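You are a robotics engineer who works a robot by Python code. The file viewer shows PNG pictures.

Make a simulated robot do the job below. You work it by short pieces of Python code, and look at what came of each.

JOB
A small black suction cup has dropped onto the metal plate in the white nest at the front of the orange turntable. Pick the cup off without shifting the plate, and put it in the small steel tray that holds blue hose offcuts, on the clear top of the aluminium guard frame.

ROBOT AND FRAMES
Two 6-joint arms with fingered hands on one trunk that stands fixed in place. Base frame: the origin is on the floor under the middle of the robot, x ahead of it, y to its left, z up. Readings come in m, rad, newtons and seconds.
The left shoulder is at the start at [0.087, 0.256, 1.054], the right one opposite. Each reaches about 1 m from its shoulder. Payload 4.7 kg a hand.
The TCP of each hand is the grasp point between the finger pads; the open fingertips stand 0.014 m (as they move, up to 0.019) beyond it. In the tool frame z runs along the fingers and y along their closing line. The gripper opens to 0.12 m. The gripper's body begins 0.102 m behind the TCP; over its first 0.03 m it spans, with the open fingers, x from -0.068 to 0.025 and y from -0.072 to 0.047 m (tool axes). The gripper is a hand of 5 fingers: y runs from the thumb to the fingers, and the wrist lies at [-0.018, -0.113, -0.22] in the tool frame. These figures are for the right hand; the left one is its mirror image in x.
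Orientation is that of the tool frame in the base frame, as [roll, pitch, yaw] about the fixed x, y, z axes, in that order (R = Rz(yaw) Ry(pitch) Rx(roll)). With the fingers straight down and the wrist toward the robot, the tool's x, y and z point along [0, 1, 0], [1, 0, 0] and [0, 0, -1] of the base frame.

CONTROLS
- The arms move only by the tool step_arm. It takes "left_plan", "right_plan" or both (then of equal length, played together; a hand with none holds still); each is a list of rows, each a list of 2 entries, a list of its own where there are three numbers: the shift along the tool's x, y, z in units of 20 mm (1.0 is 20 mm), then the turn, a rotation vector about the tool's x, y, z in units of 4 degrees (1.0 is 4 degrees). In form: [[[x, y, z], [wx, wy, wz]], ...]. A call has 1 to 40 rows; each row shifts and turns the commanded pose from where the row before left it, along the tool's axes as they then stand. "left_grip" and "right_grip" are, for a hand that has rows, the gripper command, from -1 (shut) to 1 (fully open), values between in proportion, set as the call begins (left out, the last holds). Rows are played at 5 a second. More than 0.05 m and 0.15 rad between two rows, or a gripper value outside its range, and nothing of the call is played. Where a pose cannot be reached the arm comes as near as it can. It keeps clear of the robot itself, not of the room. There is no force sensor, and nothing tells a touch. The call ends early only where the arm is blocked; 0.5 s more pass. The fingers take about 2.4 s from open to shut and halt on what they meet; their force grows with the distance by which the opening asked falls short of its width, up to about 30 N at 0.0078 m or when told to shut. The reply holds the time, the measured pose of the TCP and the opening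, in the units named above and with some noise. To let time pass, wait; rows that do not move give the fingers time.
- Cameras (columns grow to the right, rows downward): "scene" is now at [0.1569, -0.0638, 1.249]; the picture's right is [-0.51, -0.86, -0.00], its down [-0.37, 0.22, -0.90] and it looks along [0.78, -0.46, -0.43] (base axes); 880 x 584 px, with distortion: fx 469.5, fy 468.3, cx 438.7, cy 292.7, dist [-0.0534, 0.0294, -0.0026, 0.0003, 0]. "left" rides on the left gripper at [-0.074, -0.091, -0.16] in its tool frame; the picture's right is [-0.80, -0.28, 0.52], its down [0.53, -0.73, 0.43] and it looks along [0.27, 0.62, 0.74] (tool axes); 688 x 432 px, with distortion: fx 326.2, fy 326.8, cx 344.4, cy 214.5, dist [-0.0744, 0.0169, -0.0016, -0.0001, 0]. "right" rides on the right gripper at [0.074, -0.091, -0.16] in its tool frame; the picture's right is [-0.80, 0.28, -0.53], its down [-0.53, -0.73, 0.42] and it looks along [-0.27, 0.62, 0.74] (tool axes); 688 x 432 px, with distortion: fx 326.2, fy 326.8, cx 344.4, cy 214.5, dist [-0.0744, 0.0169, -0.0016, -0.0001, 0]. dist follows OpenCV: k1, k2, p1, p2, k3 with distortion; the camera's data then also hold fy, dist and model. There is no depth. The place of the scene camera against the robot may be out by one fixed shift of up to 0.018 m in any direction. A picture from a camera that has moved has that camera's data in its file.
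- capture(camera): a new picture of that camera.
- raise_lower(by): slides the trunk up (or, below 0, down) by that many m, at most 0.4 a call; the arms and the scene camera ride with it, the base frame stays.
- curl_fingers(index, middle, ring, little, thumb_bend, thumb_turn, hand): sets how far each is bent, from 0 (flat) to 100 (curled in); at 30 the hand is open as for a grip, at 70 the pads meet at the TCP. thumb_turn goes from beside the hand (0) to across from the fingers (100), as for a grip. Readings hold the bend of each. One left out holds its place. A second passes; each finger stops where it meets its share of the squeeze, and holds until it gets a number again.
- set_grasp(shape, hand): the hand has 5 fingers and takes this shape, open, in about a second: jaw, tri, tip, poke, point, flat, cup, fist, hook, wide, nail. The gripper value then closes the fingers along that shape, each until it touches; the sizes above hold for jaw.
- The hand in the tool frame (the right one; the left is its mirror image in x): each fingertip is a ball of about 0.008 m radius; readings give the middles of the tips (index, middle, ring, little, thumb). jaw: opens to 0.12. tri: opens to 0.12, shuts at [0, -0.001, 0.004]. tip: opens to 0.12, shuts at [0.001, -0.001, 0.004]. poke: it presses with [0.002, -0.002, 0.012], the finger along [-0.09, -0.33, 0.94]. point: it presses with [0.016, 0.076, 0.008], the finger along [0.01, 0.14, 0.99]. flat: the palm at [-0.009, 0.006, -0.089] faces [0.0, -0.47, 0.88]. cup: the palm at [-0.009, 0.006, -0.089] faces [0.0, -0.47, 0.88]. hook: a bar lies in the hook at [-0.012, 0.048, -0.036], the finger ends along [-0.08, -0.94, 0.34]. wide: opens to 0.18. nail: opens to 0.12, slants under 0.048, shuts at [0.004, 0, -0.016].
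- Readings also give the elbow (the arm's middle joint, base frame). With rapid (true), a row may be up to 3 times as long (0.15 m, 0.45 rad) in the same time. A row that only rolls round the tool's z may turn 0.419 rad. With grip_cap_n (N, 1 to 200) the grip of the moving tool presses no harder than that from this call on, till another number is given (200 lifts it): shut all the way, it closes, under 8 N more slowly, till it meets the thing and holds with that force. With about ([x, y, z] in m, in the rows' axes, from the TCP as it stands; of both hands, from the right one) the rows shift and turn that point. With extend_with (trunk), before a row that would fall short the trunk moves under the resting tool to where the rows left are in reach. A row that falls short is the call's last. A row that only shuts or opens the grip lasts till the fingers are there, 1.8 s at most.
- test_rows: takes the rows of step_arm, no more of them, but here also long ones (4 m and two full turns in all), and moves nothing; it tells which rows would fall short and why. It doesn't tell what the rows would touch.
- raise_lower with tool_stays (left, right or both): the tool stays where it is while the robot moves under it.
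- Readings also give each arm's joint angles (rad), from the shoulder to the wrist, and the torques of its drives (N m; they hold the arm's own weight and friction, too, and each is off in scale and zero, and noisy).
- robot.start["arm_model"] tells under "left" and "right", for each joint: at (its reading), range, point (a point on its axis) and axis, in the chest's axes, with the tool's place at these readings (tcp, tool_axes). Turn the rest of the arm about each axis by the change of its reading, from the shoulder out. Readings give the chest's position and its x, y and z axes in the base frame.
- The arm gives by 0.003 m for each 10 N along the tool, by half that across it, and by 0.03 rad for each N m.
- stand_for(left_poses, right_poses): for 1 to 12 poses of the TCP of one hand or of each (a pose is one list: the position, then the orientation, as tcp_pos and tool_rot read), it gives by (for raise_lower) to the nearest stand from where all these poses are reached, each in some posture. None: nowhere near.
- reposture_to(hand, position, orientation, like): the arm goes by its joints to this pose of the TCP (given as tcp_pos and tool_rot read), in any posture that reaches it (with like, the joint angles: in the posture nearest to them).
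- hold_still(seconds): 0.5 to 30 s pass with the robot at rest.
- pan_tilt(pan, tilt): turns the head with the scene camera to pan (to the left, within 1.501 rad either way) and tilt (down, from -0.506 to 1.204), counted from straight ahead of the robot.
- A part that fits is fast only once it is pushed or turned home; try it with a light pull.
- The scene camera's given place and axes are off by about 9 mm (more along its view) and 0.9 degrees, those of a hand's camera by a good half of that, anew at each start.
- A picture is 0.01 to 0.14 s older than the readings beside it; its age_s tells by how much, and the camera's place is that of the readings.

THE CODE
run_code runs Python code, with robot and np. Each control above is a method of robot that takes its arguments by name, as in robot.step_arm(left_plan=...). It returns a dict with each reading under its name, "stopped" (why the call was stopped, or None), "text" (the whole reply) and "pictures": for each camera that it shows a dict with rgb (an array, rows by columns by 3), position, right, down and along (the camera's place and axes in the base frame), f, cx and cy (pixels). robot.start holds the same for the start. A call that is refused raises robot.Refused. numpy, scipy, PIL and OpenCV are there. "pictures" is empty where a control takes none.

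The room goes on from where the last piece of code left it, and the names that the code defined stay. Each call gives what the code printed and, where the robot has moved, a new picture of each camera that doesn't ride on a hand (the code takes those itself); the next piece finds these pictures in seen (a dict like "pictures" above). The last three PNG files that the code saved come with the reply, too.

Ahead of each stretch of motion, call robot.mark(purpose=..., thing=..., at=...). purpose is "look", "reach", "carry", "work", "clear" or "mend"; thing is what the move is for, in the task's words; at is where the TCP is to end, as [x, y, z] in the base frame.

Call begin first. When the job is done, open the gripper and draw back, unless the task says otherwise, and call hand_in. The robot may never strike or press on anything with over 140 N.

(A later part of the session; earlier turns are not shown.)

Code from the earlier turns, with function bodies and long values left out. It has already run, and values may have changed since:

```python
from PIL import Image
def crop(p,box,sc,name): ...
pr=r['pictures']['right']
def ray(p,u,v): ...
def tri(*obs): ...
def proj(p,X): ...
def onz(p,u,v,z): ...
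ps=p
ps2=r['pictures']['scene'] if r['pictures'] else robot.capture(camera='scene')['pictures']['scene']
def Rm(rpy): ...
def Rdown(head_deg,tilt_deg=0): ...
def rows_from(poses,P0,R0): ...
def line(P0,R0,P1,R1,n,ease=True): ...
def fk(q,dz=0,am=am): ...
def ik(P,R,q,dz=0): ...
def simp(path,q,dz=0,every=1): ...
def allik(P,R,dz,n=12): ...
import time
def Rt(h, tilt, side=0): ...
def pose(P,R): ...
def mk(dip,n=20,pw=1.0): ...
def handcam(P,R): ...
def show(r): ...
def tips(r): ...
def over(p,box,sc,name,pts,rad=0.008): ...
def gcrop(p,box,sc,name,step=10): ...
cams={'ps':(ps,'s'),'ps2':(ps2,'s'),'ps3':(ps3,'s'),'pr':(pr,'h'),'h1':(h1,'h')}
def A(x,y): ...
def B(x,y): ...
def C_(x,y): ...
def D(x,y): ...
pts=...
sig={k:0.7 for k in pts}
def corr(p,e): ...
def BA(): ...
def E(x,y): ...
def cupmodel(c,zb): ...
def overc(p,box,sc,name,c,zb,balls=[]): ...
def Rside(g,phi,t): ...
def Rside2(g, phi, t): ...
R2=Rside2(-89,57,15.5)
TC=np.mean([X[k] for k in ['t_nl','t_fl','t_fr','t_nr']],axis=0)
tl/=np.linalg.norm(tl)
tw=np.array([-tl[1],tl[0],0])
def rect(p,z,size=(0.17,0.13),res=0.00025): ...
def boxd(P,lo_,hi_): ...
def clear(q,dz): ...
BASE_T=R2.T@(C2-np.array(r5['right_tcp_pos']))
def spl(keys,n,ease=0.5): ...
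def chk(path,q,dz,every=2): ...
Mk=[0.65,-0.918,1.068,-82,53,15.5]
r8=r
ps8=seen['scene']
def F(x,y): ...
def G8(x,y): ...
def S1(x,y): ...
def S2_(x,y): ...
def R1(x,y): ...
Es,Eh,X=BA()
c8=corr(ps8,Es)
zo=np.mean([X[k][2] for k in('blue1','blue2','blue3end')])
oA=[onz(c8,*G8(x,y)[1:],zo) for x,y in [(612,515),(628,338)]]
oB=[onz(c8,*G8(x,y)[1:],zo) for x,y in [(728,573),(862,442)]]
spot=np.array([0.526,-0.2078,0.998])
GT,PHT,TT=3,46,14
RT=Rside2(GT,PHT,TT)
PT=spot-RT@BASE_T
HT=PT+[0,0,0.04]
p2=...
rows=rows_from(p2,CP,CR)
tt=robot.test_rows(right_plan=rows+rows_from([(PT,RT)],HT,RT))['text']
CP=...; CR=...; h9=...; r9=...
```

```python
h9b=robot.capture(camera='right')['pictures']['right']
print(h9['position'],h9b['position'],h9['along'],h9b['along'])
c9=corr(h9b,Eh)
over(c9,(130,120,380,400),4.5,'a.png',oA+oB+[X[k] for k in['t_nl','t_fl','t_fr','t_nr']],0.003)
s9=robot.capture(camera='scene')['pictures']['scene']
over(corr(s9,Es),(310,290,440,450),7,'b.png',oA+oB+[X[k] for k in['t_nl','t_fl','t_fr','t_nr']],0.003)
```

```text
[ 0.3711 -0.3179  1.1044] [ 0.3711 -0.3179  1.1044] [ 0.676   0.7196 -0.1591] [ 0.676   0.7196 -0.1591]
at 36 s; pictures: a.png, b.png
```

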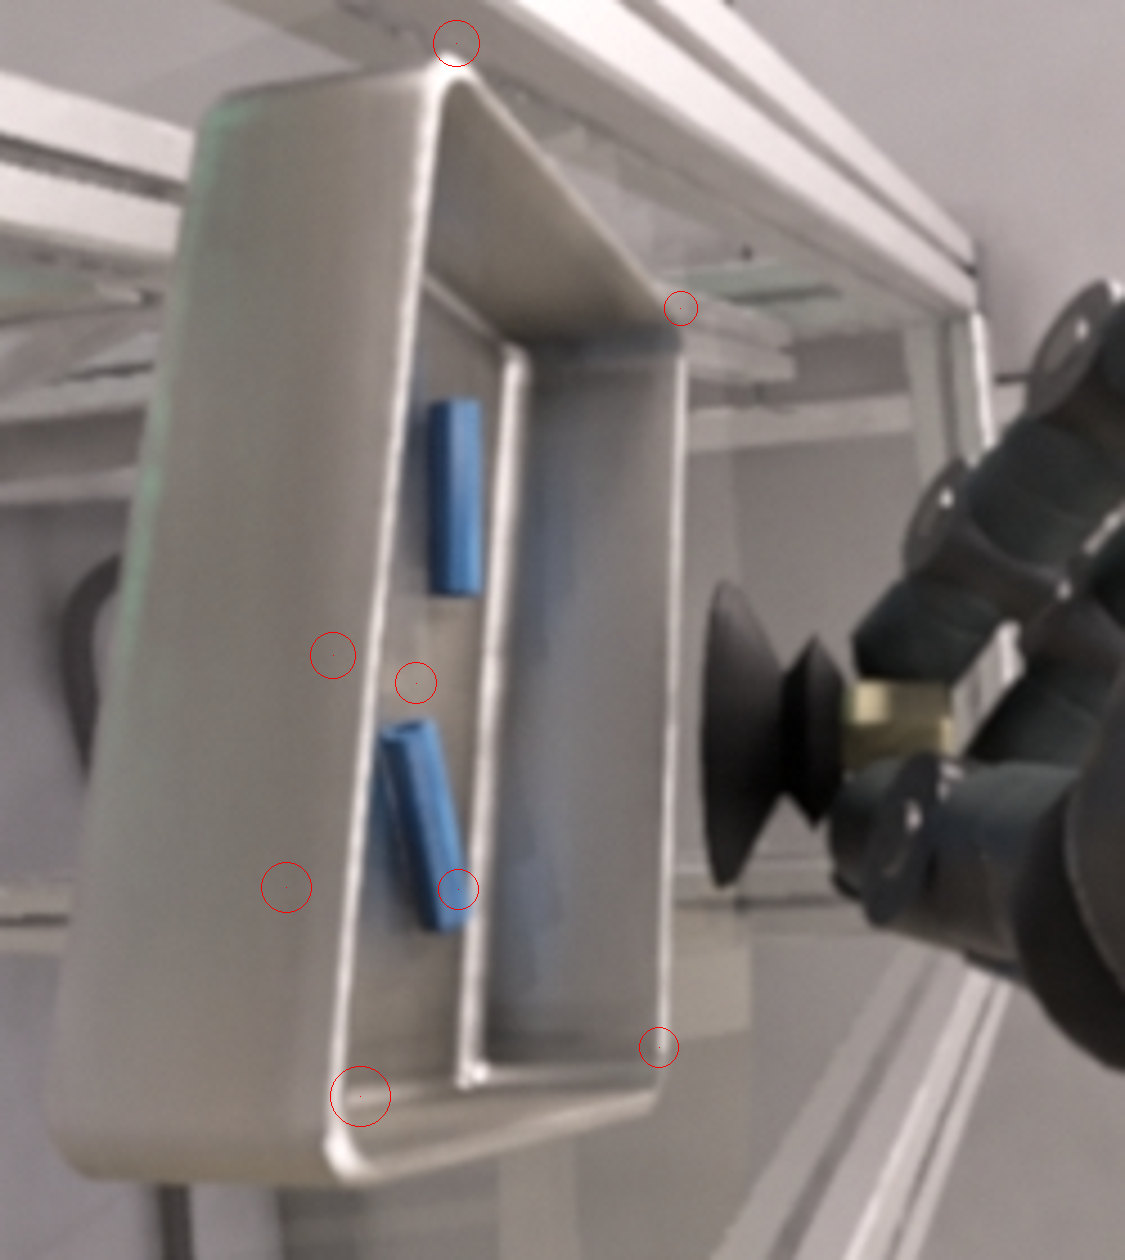

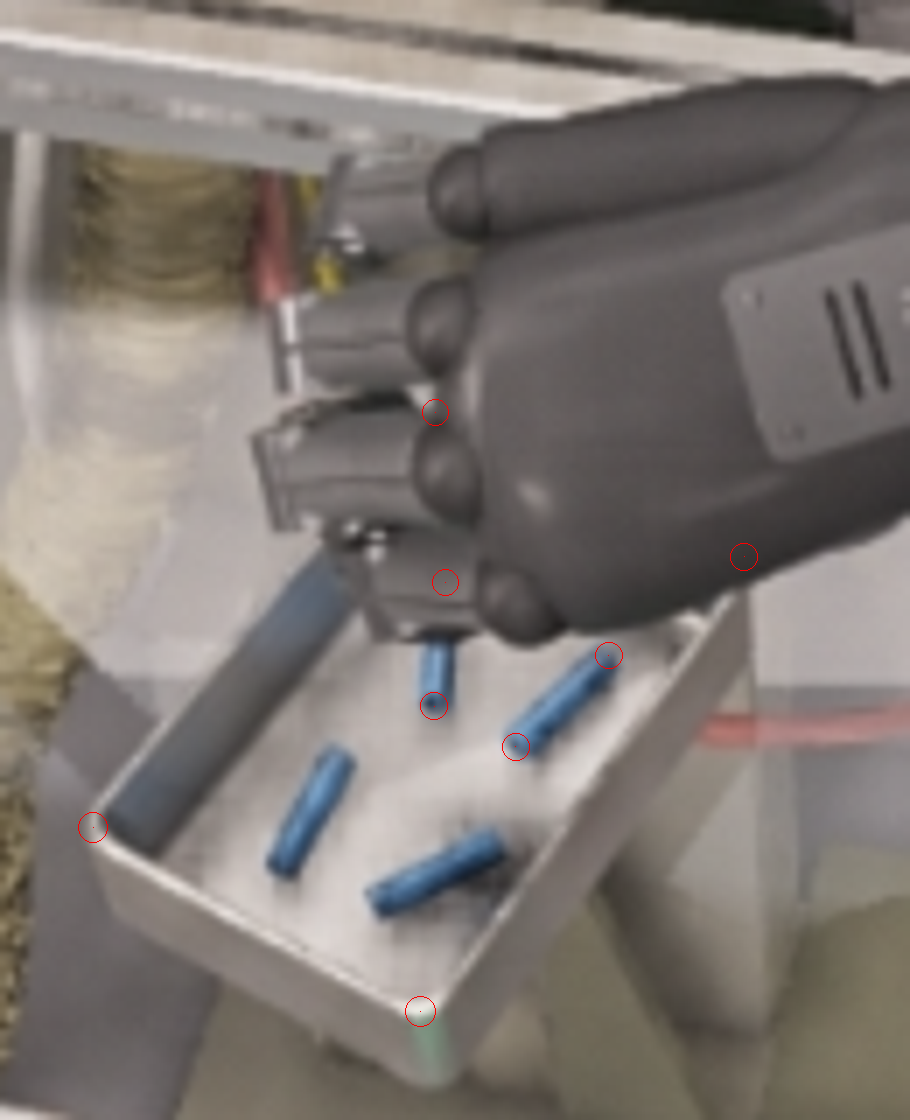

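```python
def Hh(x,y): return (130+x/4.5-.5,120+y/4.5-.5)
def tt_(P): return np.round([(P-TC)@tl,(P-TC)@tw,P[2]],4)
for z in [0.988,0.990,0.992]:
    print(z,'A',tt_(onz(c9,*Hh(406,728),z)),tt_(onz(c9,*Hh(450,927),z)),'pred',tt_(oA[0]),tt_(oA[1]))
print('B pred',tt_(oB[0]),tt_(oB[1]))
for z in [1.015,1.017]:
    print('rim',[tt_(onz(c9,*Hh(*p_),z)) for p_ in [(447,65),(680,325),(655,1100),(342,1165)]])
print('pred',[tt_(X[k]) for k in['t_nr','t_nl','t_fl','t_fr']])
o,d1=ray(c9,*Hh(722,578));_,d2=ray(c9,*Hh(722,887))
half=np.arccos(d1@d2)/2;dm=(d1+d2)/np.linalg.norm(d1+d2);cb=o+dm*0.02/np.sin(half)
P9=np.array(r9['right_tcp_pos']);R9=Rm(r9['right_tool_rot'])
print('cup base by camera',tt_(cb),'by tool',tt_(P9+R9@BASE_T),'spot',tt_(spot))
```

```text
0.988 A [0.0136 0.0085 0.988 ] [0.0417 0.0255 0.988 ] pred [0.0074 0.0067 0.9902] [0.0363 0.0232 0.9902]
0.99 A [0.0142 0.0052 0.99  ] [0.0419 0.0218 0.99  ] pred [0.0074 0.0067 0.9902] [0.0363 0.0232 0.9902]
0.992 A [0.0148 0.0018 0.992 ] [0.0419 0.0181 0.992 ] pred [0.0074 0.0067 0.9902] [0.0363 0.0232 0.9902]
B pred [ 0.0073 -0.015   0.9902] [ 0.0376 -0.0203  0.9902]
rim [array([-0.0638, -0.0417,  1.015 ]), array([-0.0638,  0.0452,  1.015 ]), array([0.0682, 0.0431, 1.015 ]), array([ 0.0666, -0.0431,  1.015 ])]
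rim [array([-0.0614, -0.045 ,  1.017 ]), array([-0.0614,  0.04  ,  1.017 ]), array([0.0678, 0.038 , 1.017 ]), array([ 0.0662, -0.0464,  1.017 ])]
pred [array([-0.0661, -0.0429,  1.0167]), array([-0.0646,  0.04  ,  1.017 ]), array([0.0603, 0.0391, 1.0171]), array([ 0.06  , -0.0436,  1.0168])]
cup base by camera [ 0.0185 -0.0044  1.0417] by tool [ 1.7100e-02 -9.0000e-04  1.0409e+00] spot [ 0.0173 -0.002   0.998 ]
at 36 s; pictures: none, as the robot has not moved
```

```python
PT2=PT+0.0045*tl-[0,0,0.0015]
rows=rows_from(line(CP,CR,PT2,RT,7),CP,CR)
print(robot.test_rows(right_plan=rows)['text'])
robot.mark(purpose='carry',thing='suction cup',at=PT2.round(4).tolist())
r=robot.step_arm(right_plan=rows);show(r);r10=r;CP=PT2
P_=np.array(r['right_tcp_pos']);R_=Rm(r['right_tool_rot']);print('cmd',PT2,'base',tt_(P_+R_@BASE_T))
h10=robot.capture(camera='right')['pictures']['right']
crop(h10,(180,110,450,420),4,'a.png')
```

```text
every row is in reach
right fingertips at the last pose, as now bent (base frame): [[0.53, -0.197, 1.021], [0.544, -0.207, 1.034], [0.556, -0.212, 1.051], [0.558, -0.214, 1.073], [0.535, -0.221, 1.021]]
stopped None
clock 38.0
right_tcp_pos [0.5329, -0.2098, 1.0281]
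right_tool_rot [2.794, 0.769, 2.948]
right_width 0.0025
right_shape jaw
right_bend [67.0, 71.0, 71.0, 71.0, 68.0, 100.0]
right_fingertips [[0.0078, 0.0118, 0.005], [-0.0128, 0.0046, 0.0037], [-0.0333, 0.0031, -0.0008], [-0.0507, 0.0053, -0.0144], [0.0008, -0.0114, 0.0035]]
right_joint angles [-0.003, 0.372, 0.0, 2.157, 1.155, -1.162, -1.524]
right_joint torques [10.3, 6.04, -0.37, 8.48, 1.09, 1.25, 0.08]
right_elbow [0.0984, -0.4176, 1.021]
right joints allow a turn about the tool's z of [1.571, -1.047]
chest position [0.0054, -0.0014, 1.4185]
cmd [ 0.53329532 -0.21032114  1.02604959] base [ 0.0211 -0.0022  0.9986]
at 38 s; pictures: scene, a.png
```

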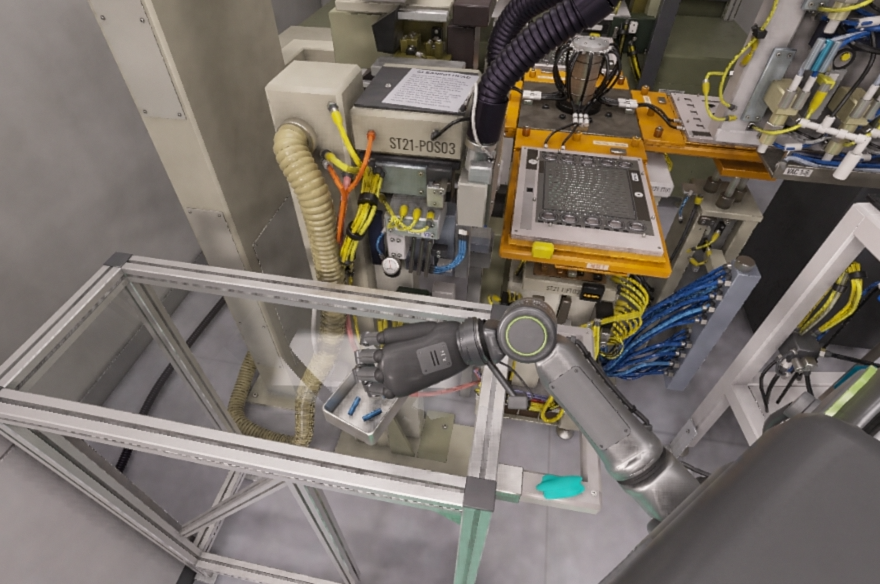

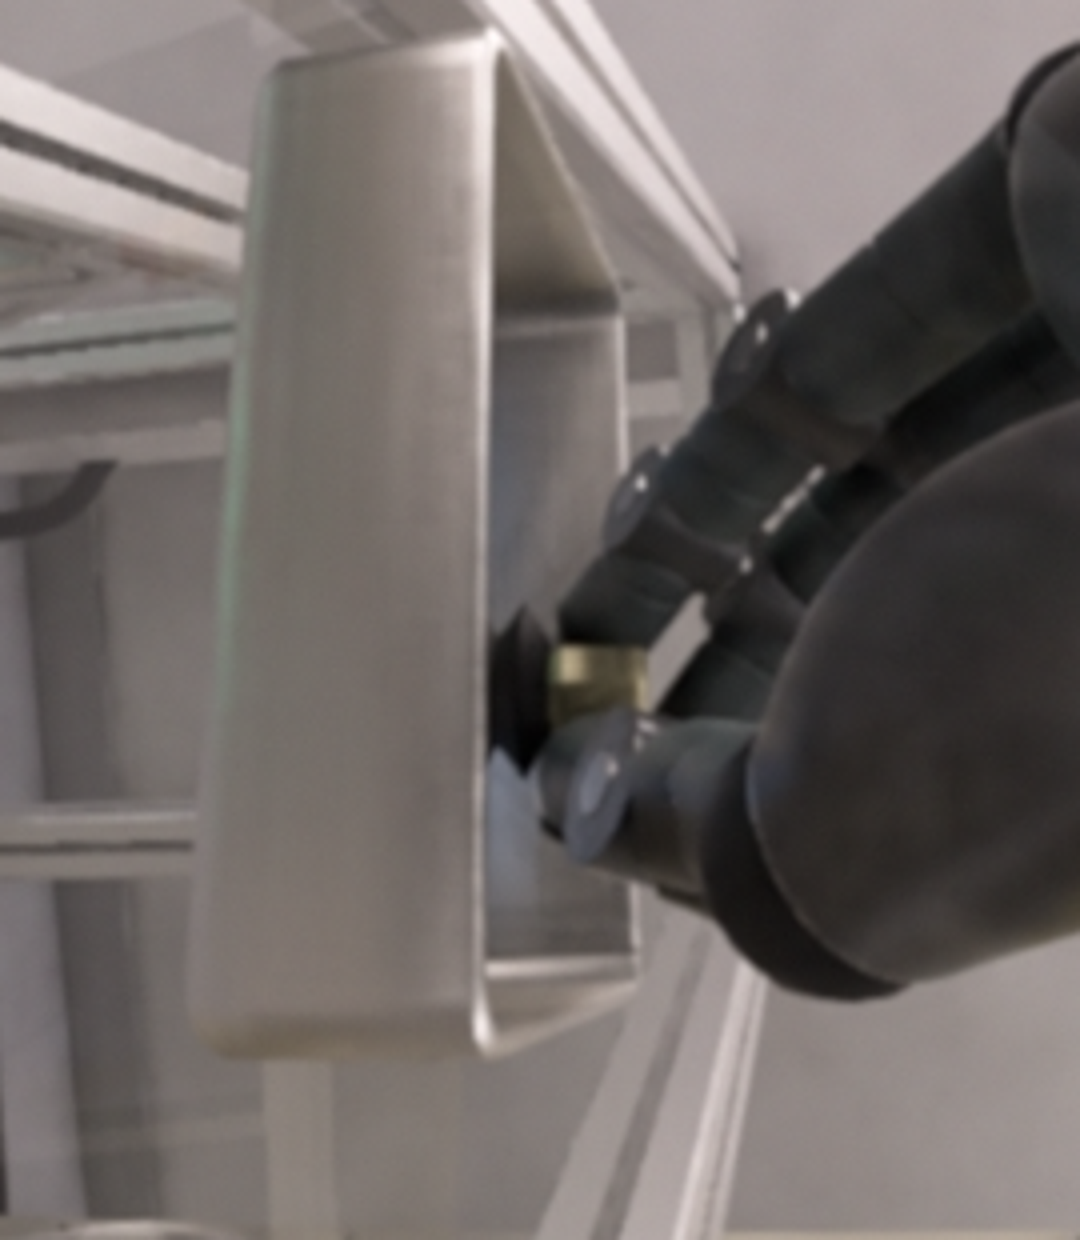

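```python
robot.mark(purpose='clear',thing='suction cup',at=[0.49,-0.255,1.12])
r=robot.step_arm(right_plan=[[[0,0,0],[0,0,0]]],right_grip=-0.55);show(r)
h11=robot.capture(camera='right')['pictures']['right']
crop(h11,(180,110,450,420),3.5,'a.png')
END=[0.50,-0.29,1.135,-3,46,14]
p3=spl([[*CP,GT,PHT,TT],[*(CP+[-0.004,-0.006,0.045]),GT,PHT,TT],END],10)
q=chk(p3,np.array(r['right_joint angles']),0.4)
print(robot.test_rows(right_plan=rows_from(p3,CP,CR))['text'])
```

```text
stopped None
clock 39.7
right_tcp_pos [0.5329, -0.2098, 1.0281]
right_tool_rot [2.794, 0.769, 2.948]
right_width 0.0267
right_shape jaw
right_bend [61.0, 61.0, 61.0, 61.0, 61.0, 100.0]
right_fingertips [[0.0077, 0.0216, 0.0047], [-0.0131, 0.0227, 0.0052], [-0.0331, 0.0237, 0.0003], [-0.0513, 0.025, -0.0144], [0.0006, -0.0241, 0.004]]
right_joint angles [-0.003, 0.372, 0.0, 2.157, 1.155, -1.162, -1.524]
right_joint torques [10.73, 6.4, -0.44, 8.21, 1.05, 1.19, 0.19]
right_elbow [0.0984, -0.4176, 1.021]
right joints allow a turn about the tool's z of [1.571, -1.047]
chest position [0.0054, -0.0014, 1.4185]
2 [ 0.532 -0.212  1.049] [ 0.02  0.41  2.18  1.16 -1.17 -1.46] 0.0 elb [ 0.11 -0.44  1.03] clr 0.154 unit 0.329 camz 1.087
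4 [ 0.528 -0.22   1.079] [ 0.05  0.48  2.24  1.17 -1.16 -1.35] 0.0 elb [ 0.12 -0.46  1.04] clr 0.172 unit 0.326 camz 1.118
6 [ 0.519 -0.242  1.105] [ 0.04  0.6   2.3   1.2  -1.1  -1.25] 0.0 elb [ 0.12 -0.51  1.07] clr 0.212 unit 0.316 camz 1.143
8 [ 0.508 -0.269  1.124] [ 0.    0.74  2.34  1.23 -0.99 -1.16] 0.0 elb [ 0.1  -0.55  1.1 ] clr 0.253 unit 0.304 camz 1.162
10 [ 0.5   -0.29   1.135] [-0.03  0.85  2.37  1.25 -0.89 -1.1 ] 0.0 elb [ 0.09 -0.59  1.14] clr 0.276 unit 0.294 camz 1.173
every row is in reach
right fingertips at the last pose, as now bent (base frame): [[0.499, -0.266, 1.132], [0.513, -0.271, 1.147], [0.523, -0.275, 1.164], [0.525, -0.278, 1.187], [0.501, -0.313, 1.127]]
at 40 s; pictures: scene, a.png
```

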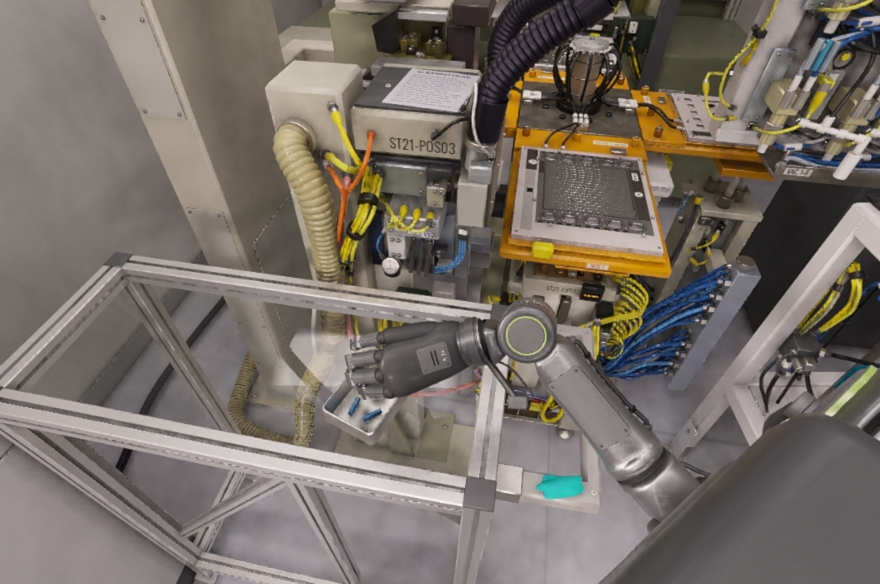

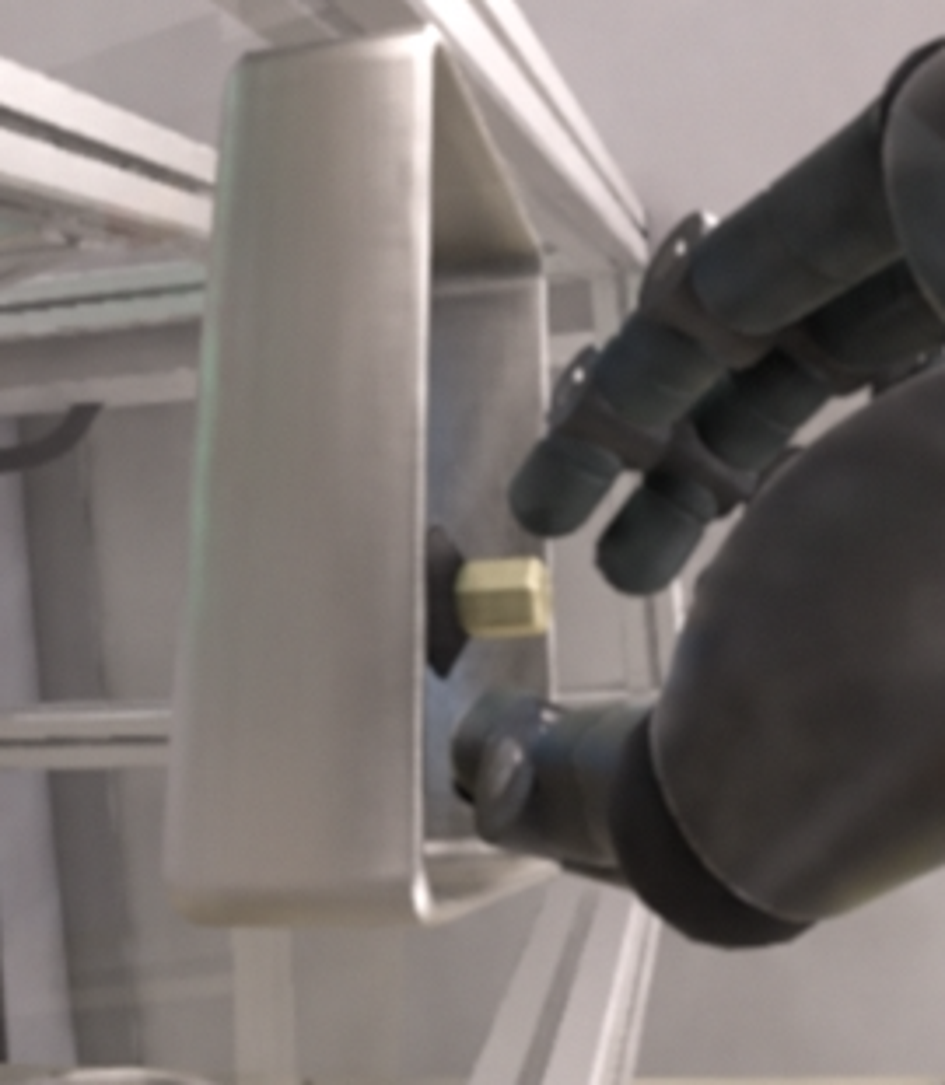

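```python
END=[0.495,-0.33,1.14,-8,46,14]
UP=CP+[-0.002,-0.003,0.035]
pa=[(CP+(UP-CP)*f,CR) for f in (0.25,0.6,1.0)]
pb=spl([[*UP,GT,PHT,TT],[*(UP+[-0.01,-0.03,0.04]),1,PHT,TT],END],8,0.3)
tt=robot.test_rows(right_plan=rows_from(pa+pb,CP,CR))['text'];print(tt)
if tt.startswith('every row'):
    robot.mark(purpose='clear',thing='suction cup',at=END[:3])
    r=robot.step_arm(right_plan=rows_from(pa,CP,CR))
    r=robot.step_arm(right_plan=rows_from(pb,UP,CR),right_grip=1);show(r);CP,CR=pb[-1]
    time.sleep(0.5)
    sf=robot.capture(camera='scene')['pictures']['scene'];hf=robot.capture(camera='right')['pictures']['right']
    W=Image.new('RGB',(1360,520));W.paste(rect(corr(ps8,Es),0.990),(0,0));W.paste(rect(corr(sf,Es),0.990),(680,0));W.save('a.png')
    crop(hf,(0,0,688,432),2,'b.png')
    over(corr(sf,Es),(490,130,680,285),7,'c.png',[X[k] for k in['holeL','sq','oval','label','plateFR','circle']],0.003)
```

```text
every row is in reach
right fingertips at the last pose, as now bent (base frame): [[0.496, -0.306, 1.137], [0.51, -0.312, 1.152], [0.519, -0.317, 1.169], [0.521, -0.321, 1.192], [0.494, -0.353, 1.132]]
stopped None
clock 43.1
right_tcp_pos [0.4948, -0.3294, 1.1404]
right_tool_rot [2.795, 0.77, 2.757]
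right_width 0.1179
right_shape jaw
right_bend [31.0, 30.0, 30.0, 30.0, 31.0, 97.0]
right_fingertips [[0.0072, 0.0679, 0.0035], [-0.0136, 0.068, 0.0052], [-0.0327, 0.0692, 0.0005], [-0.0514, 0.0661, -0.0223], [-0.0004, -0.068, 0.0018]]
right_joint angles [-0.122, 1.018, 0.0, 2.388, 1.213, -0.71, -0.988]
right_joint torques [7.43, 15.24, -0.67, 5.89, 0.18, 1.65, 0.26]
right_elbow [0.0604, -0.632, 1.1918]
right joints allow a turn about the tool's z of [1.047, -1.396]
chest position [0.0046, -0.0042, 1.4181]
at 43 s; pictures: scene, a.png, b.png, c.png
```

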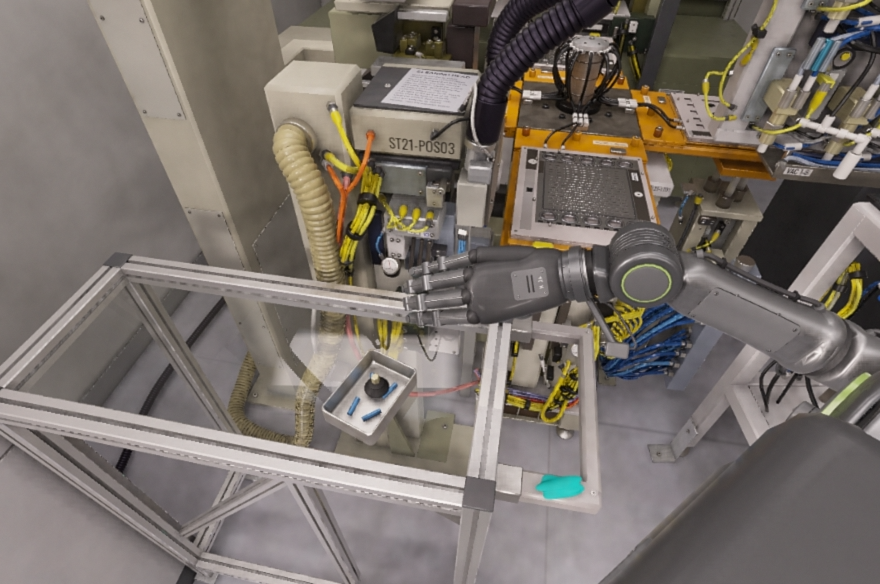

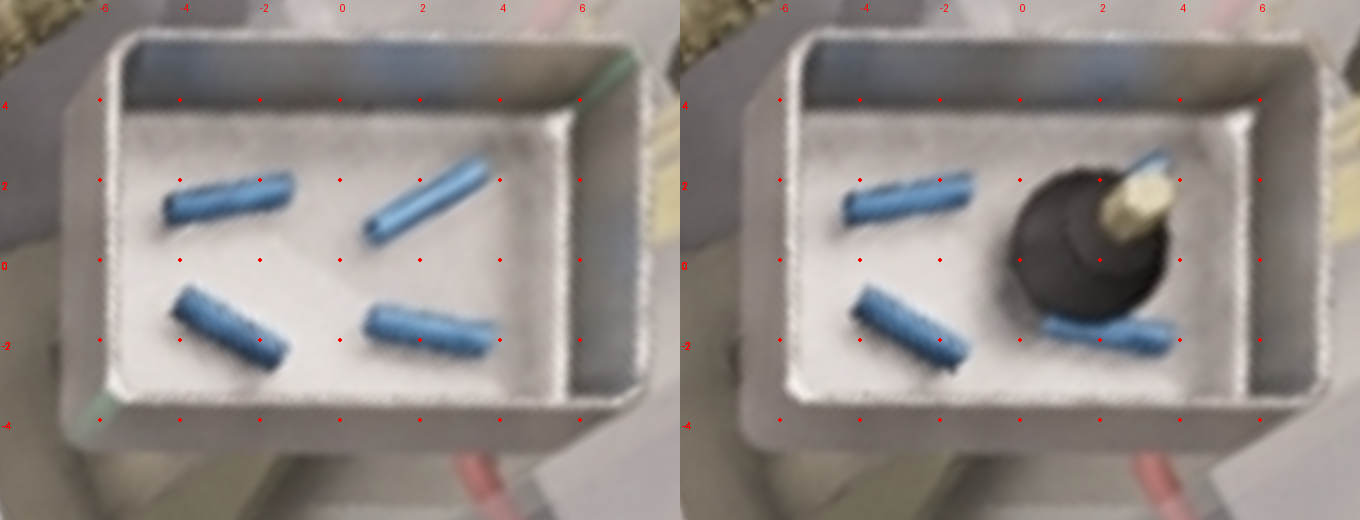

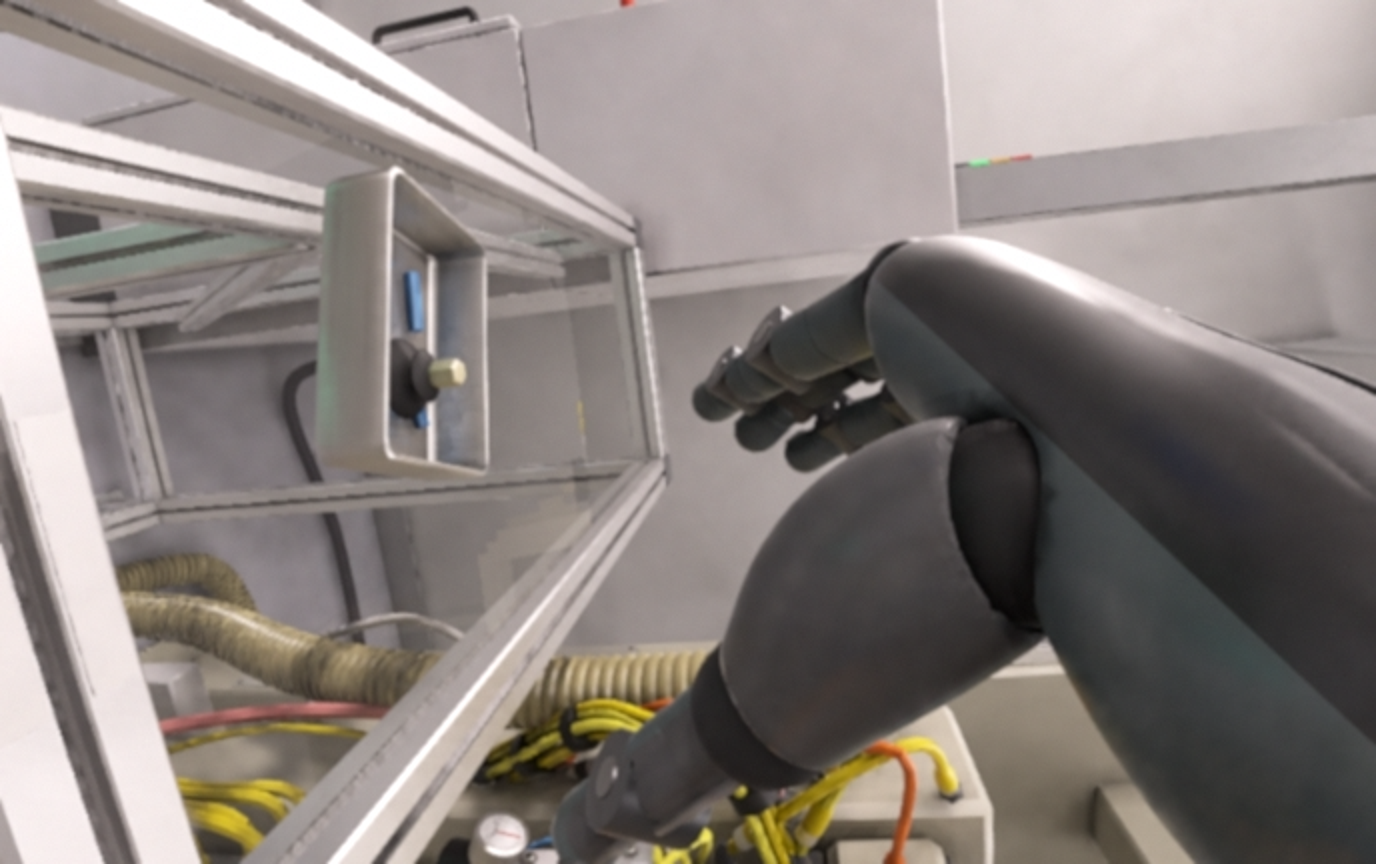

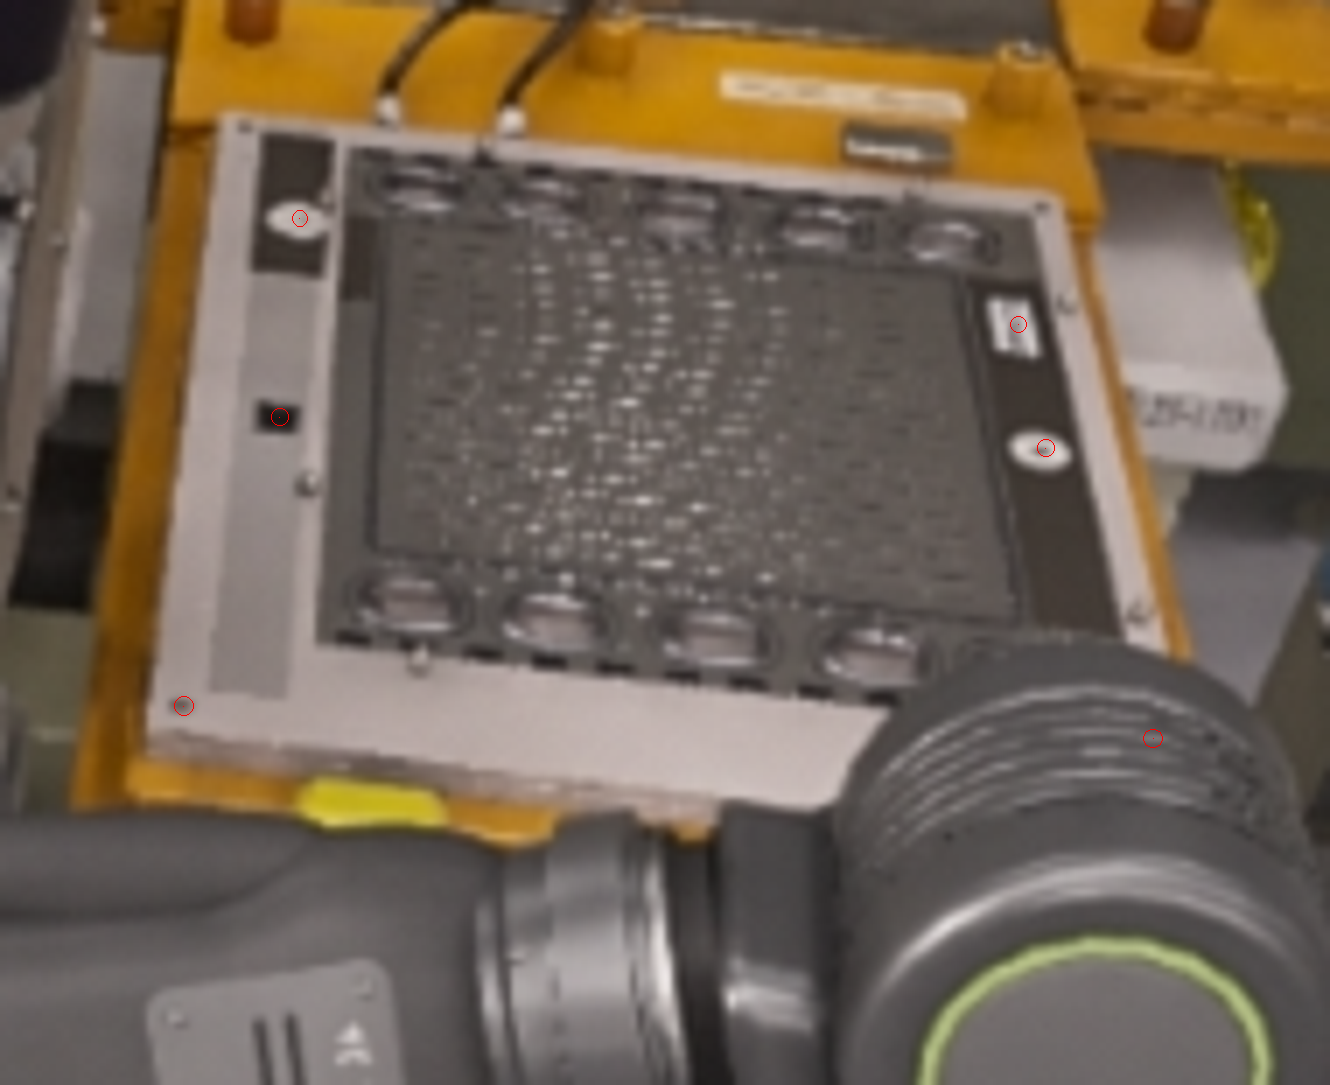

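Request:
hand_in()

```text
Handed in.
```

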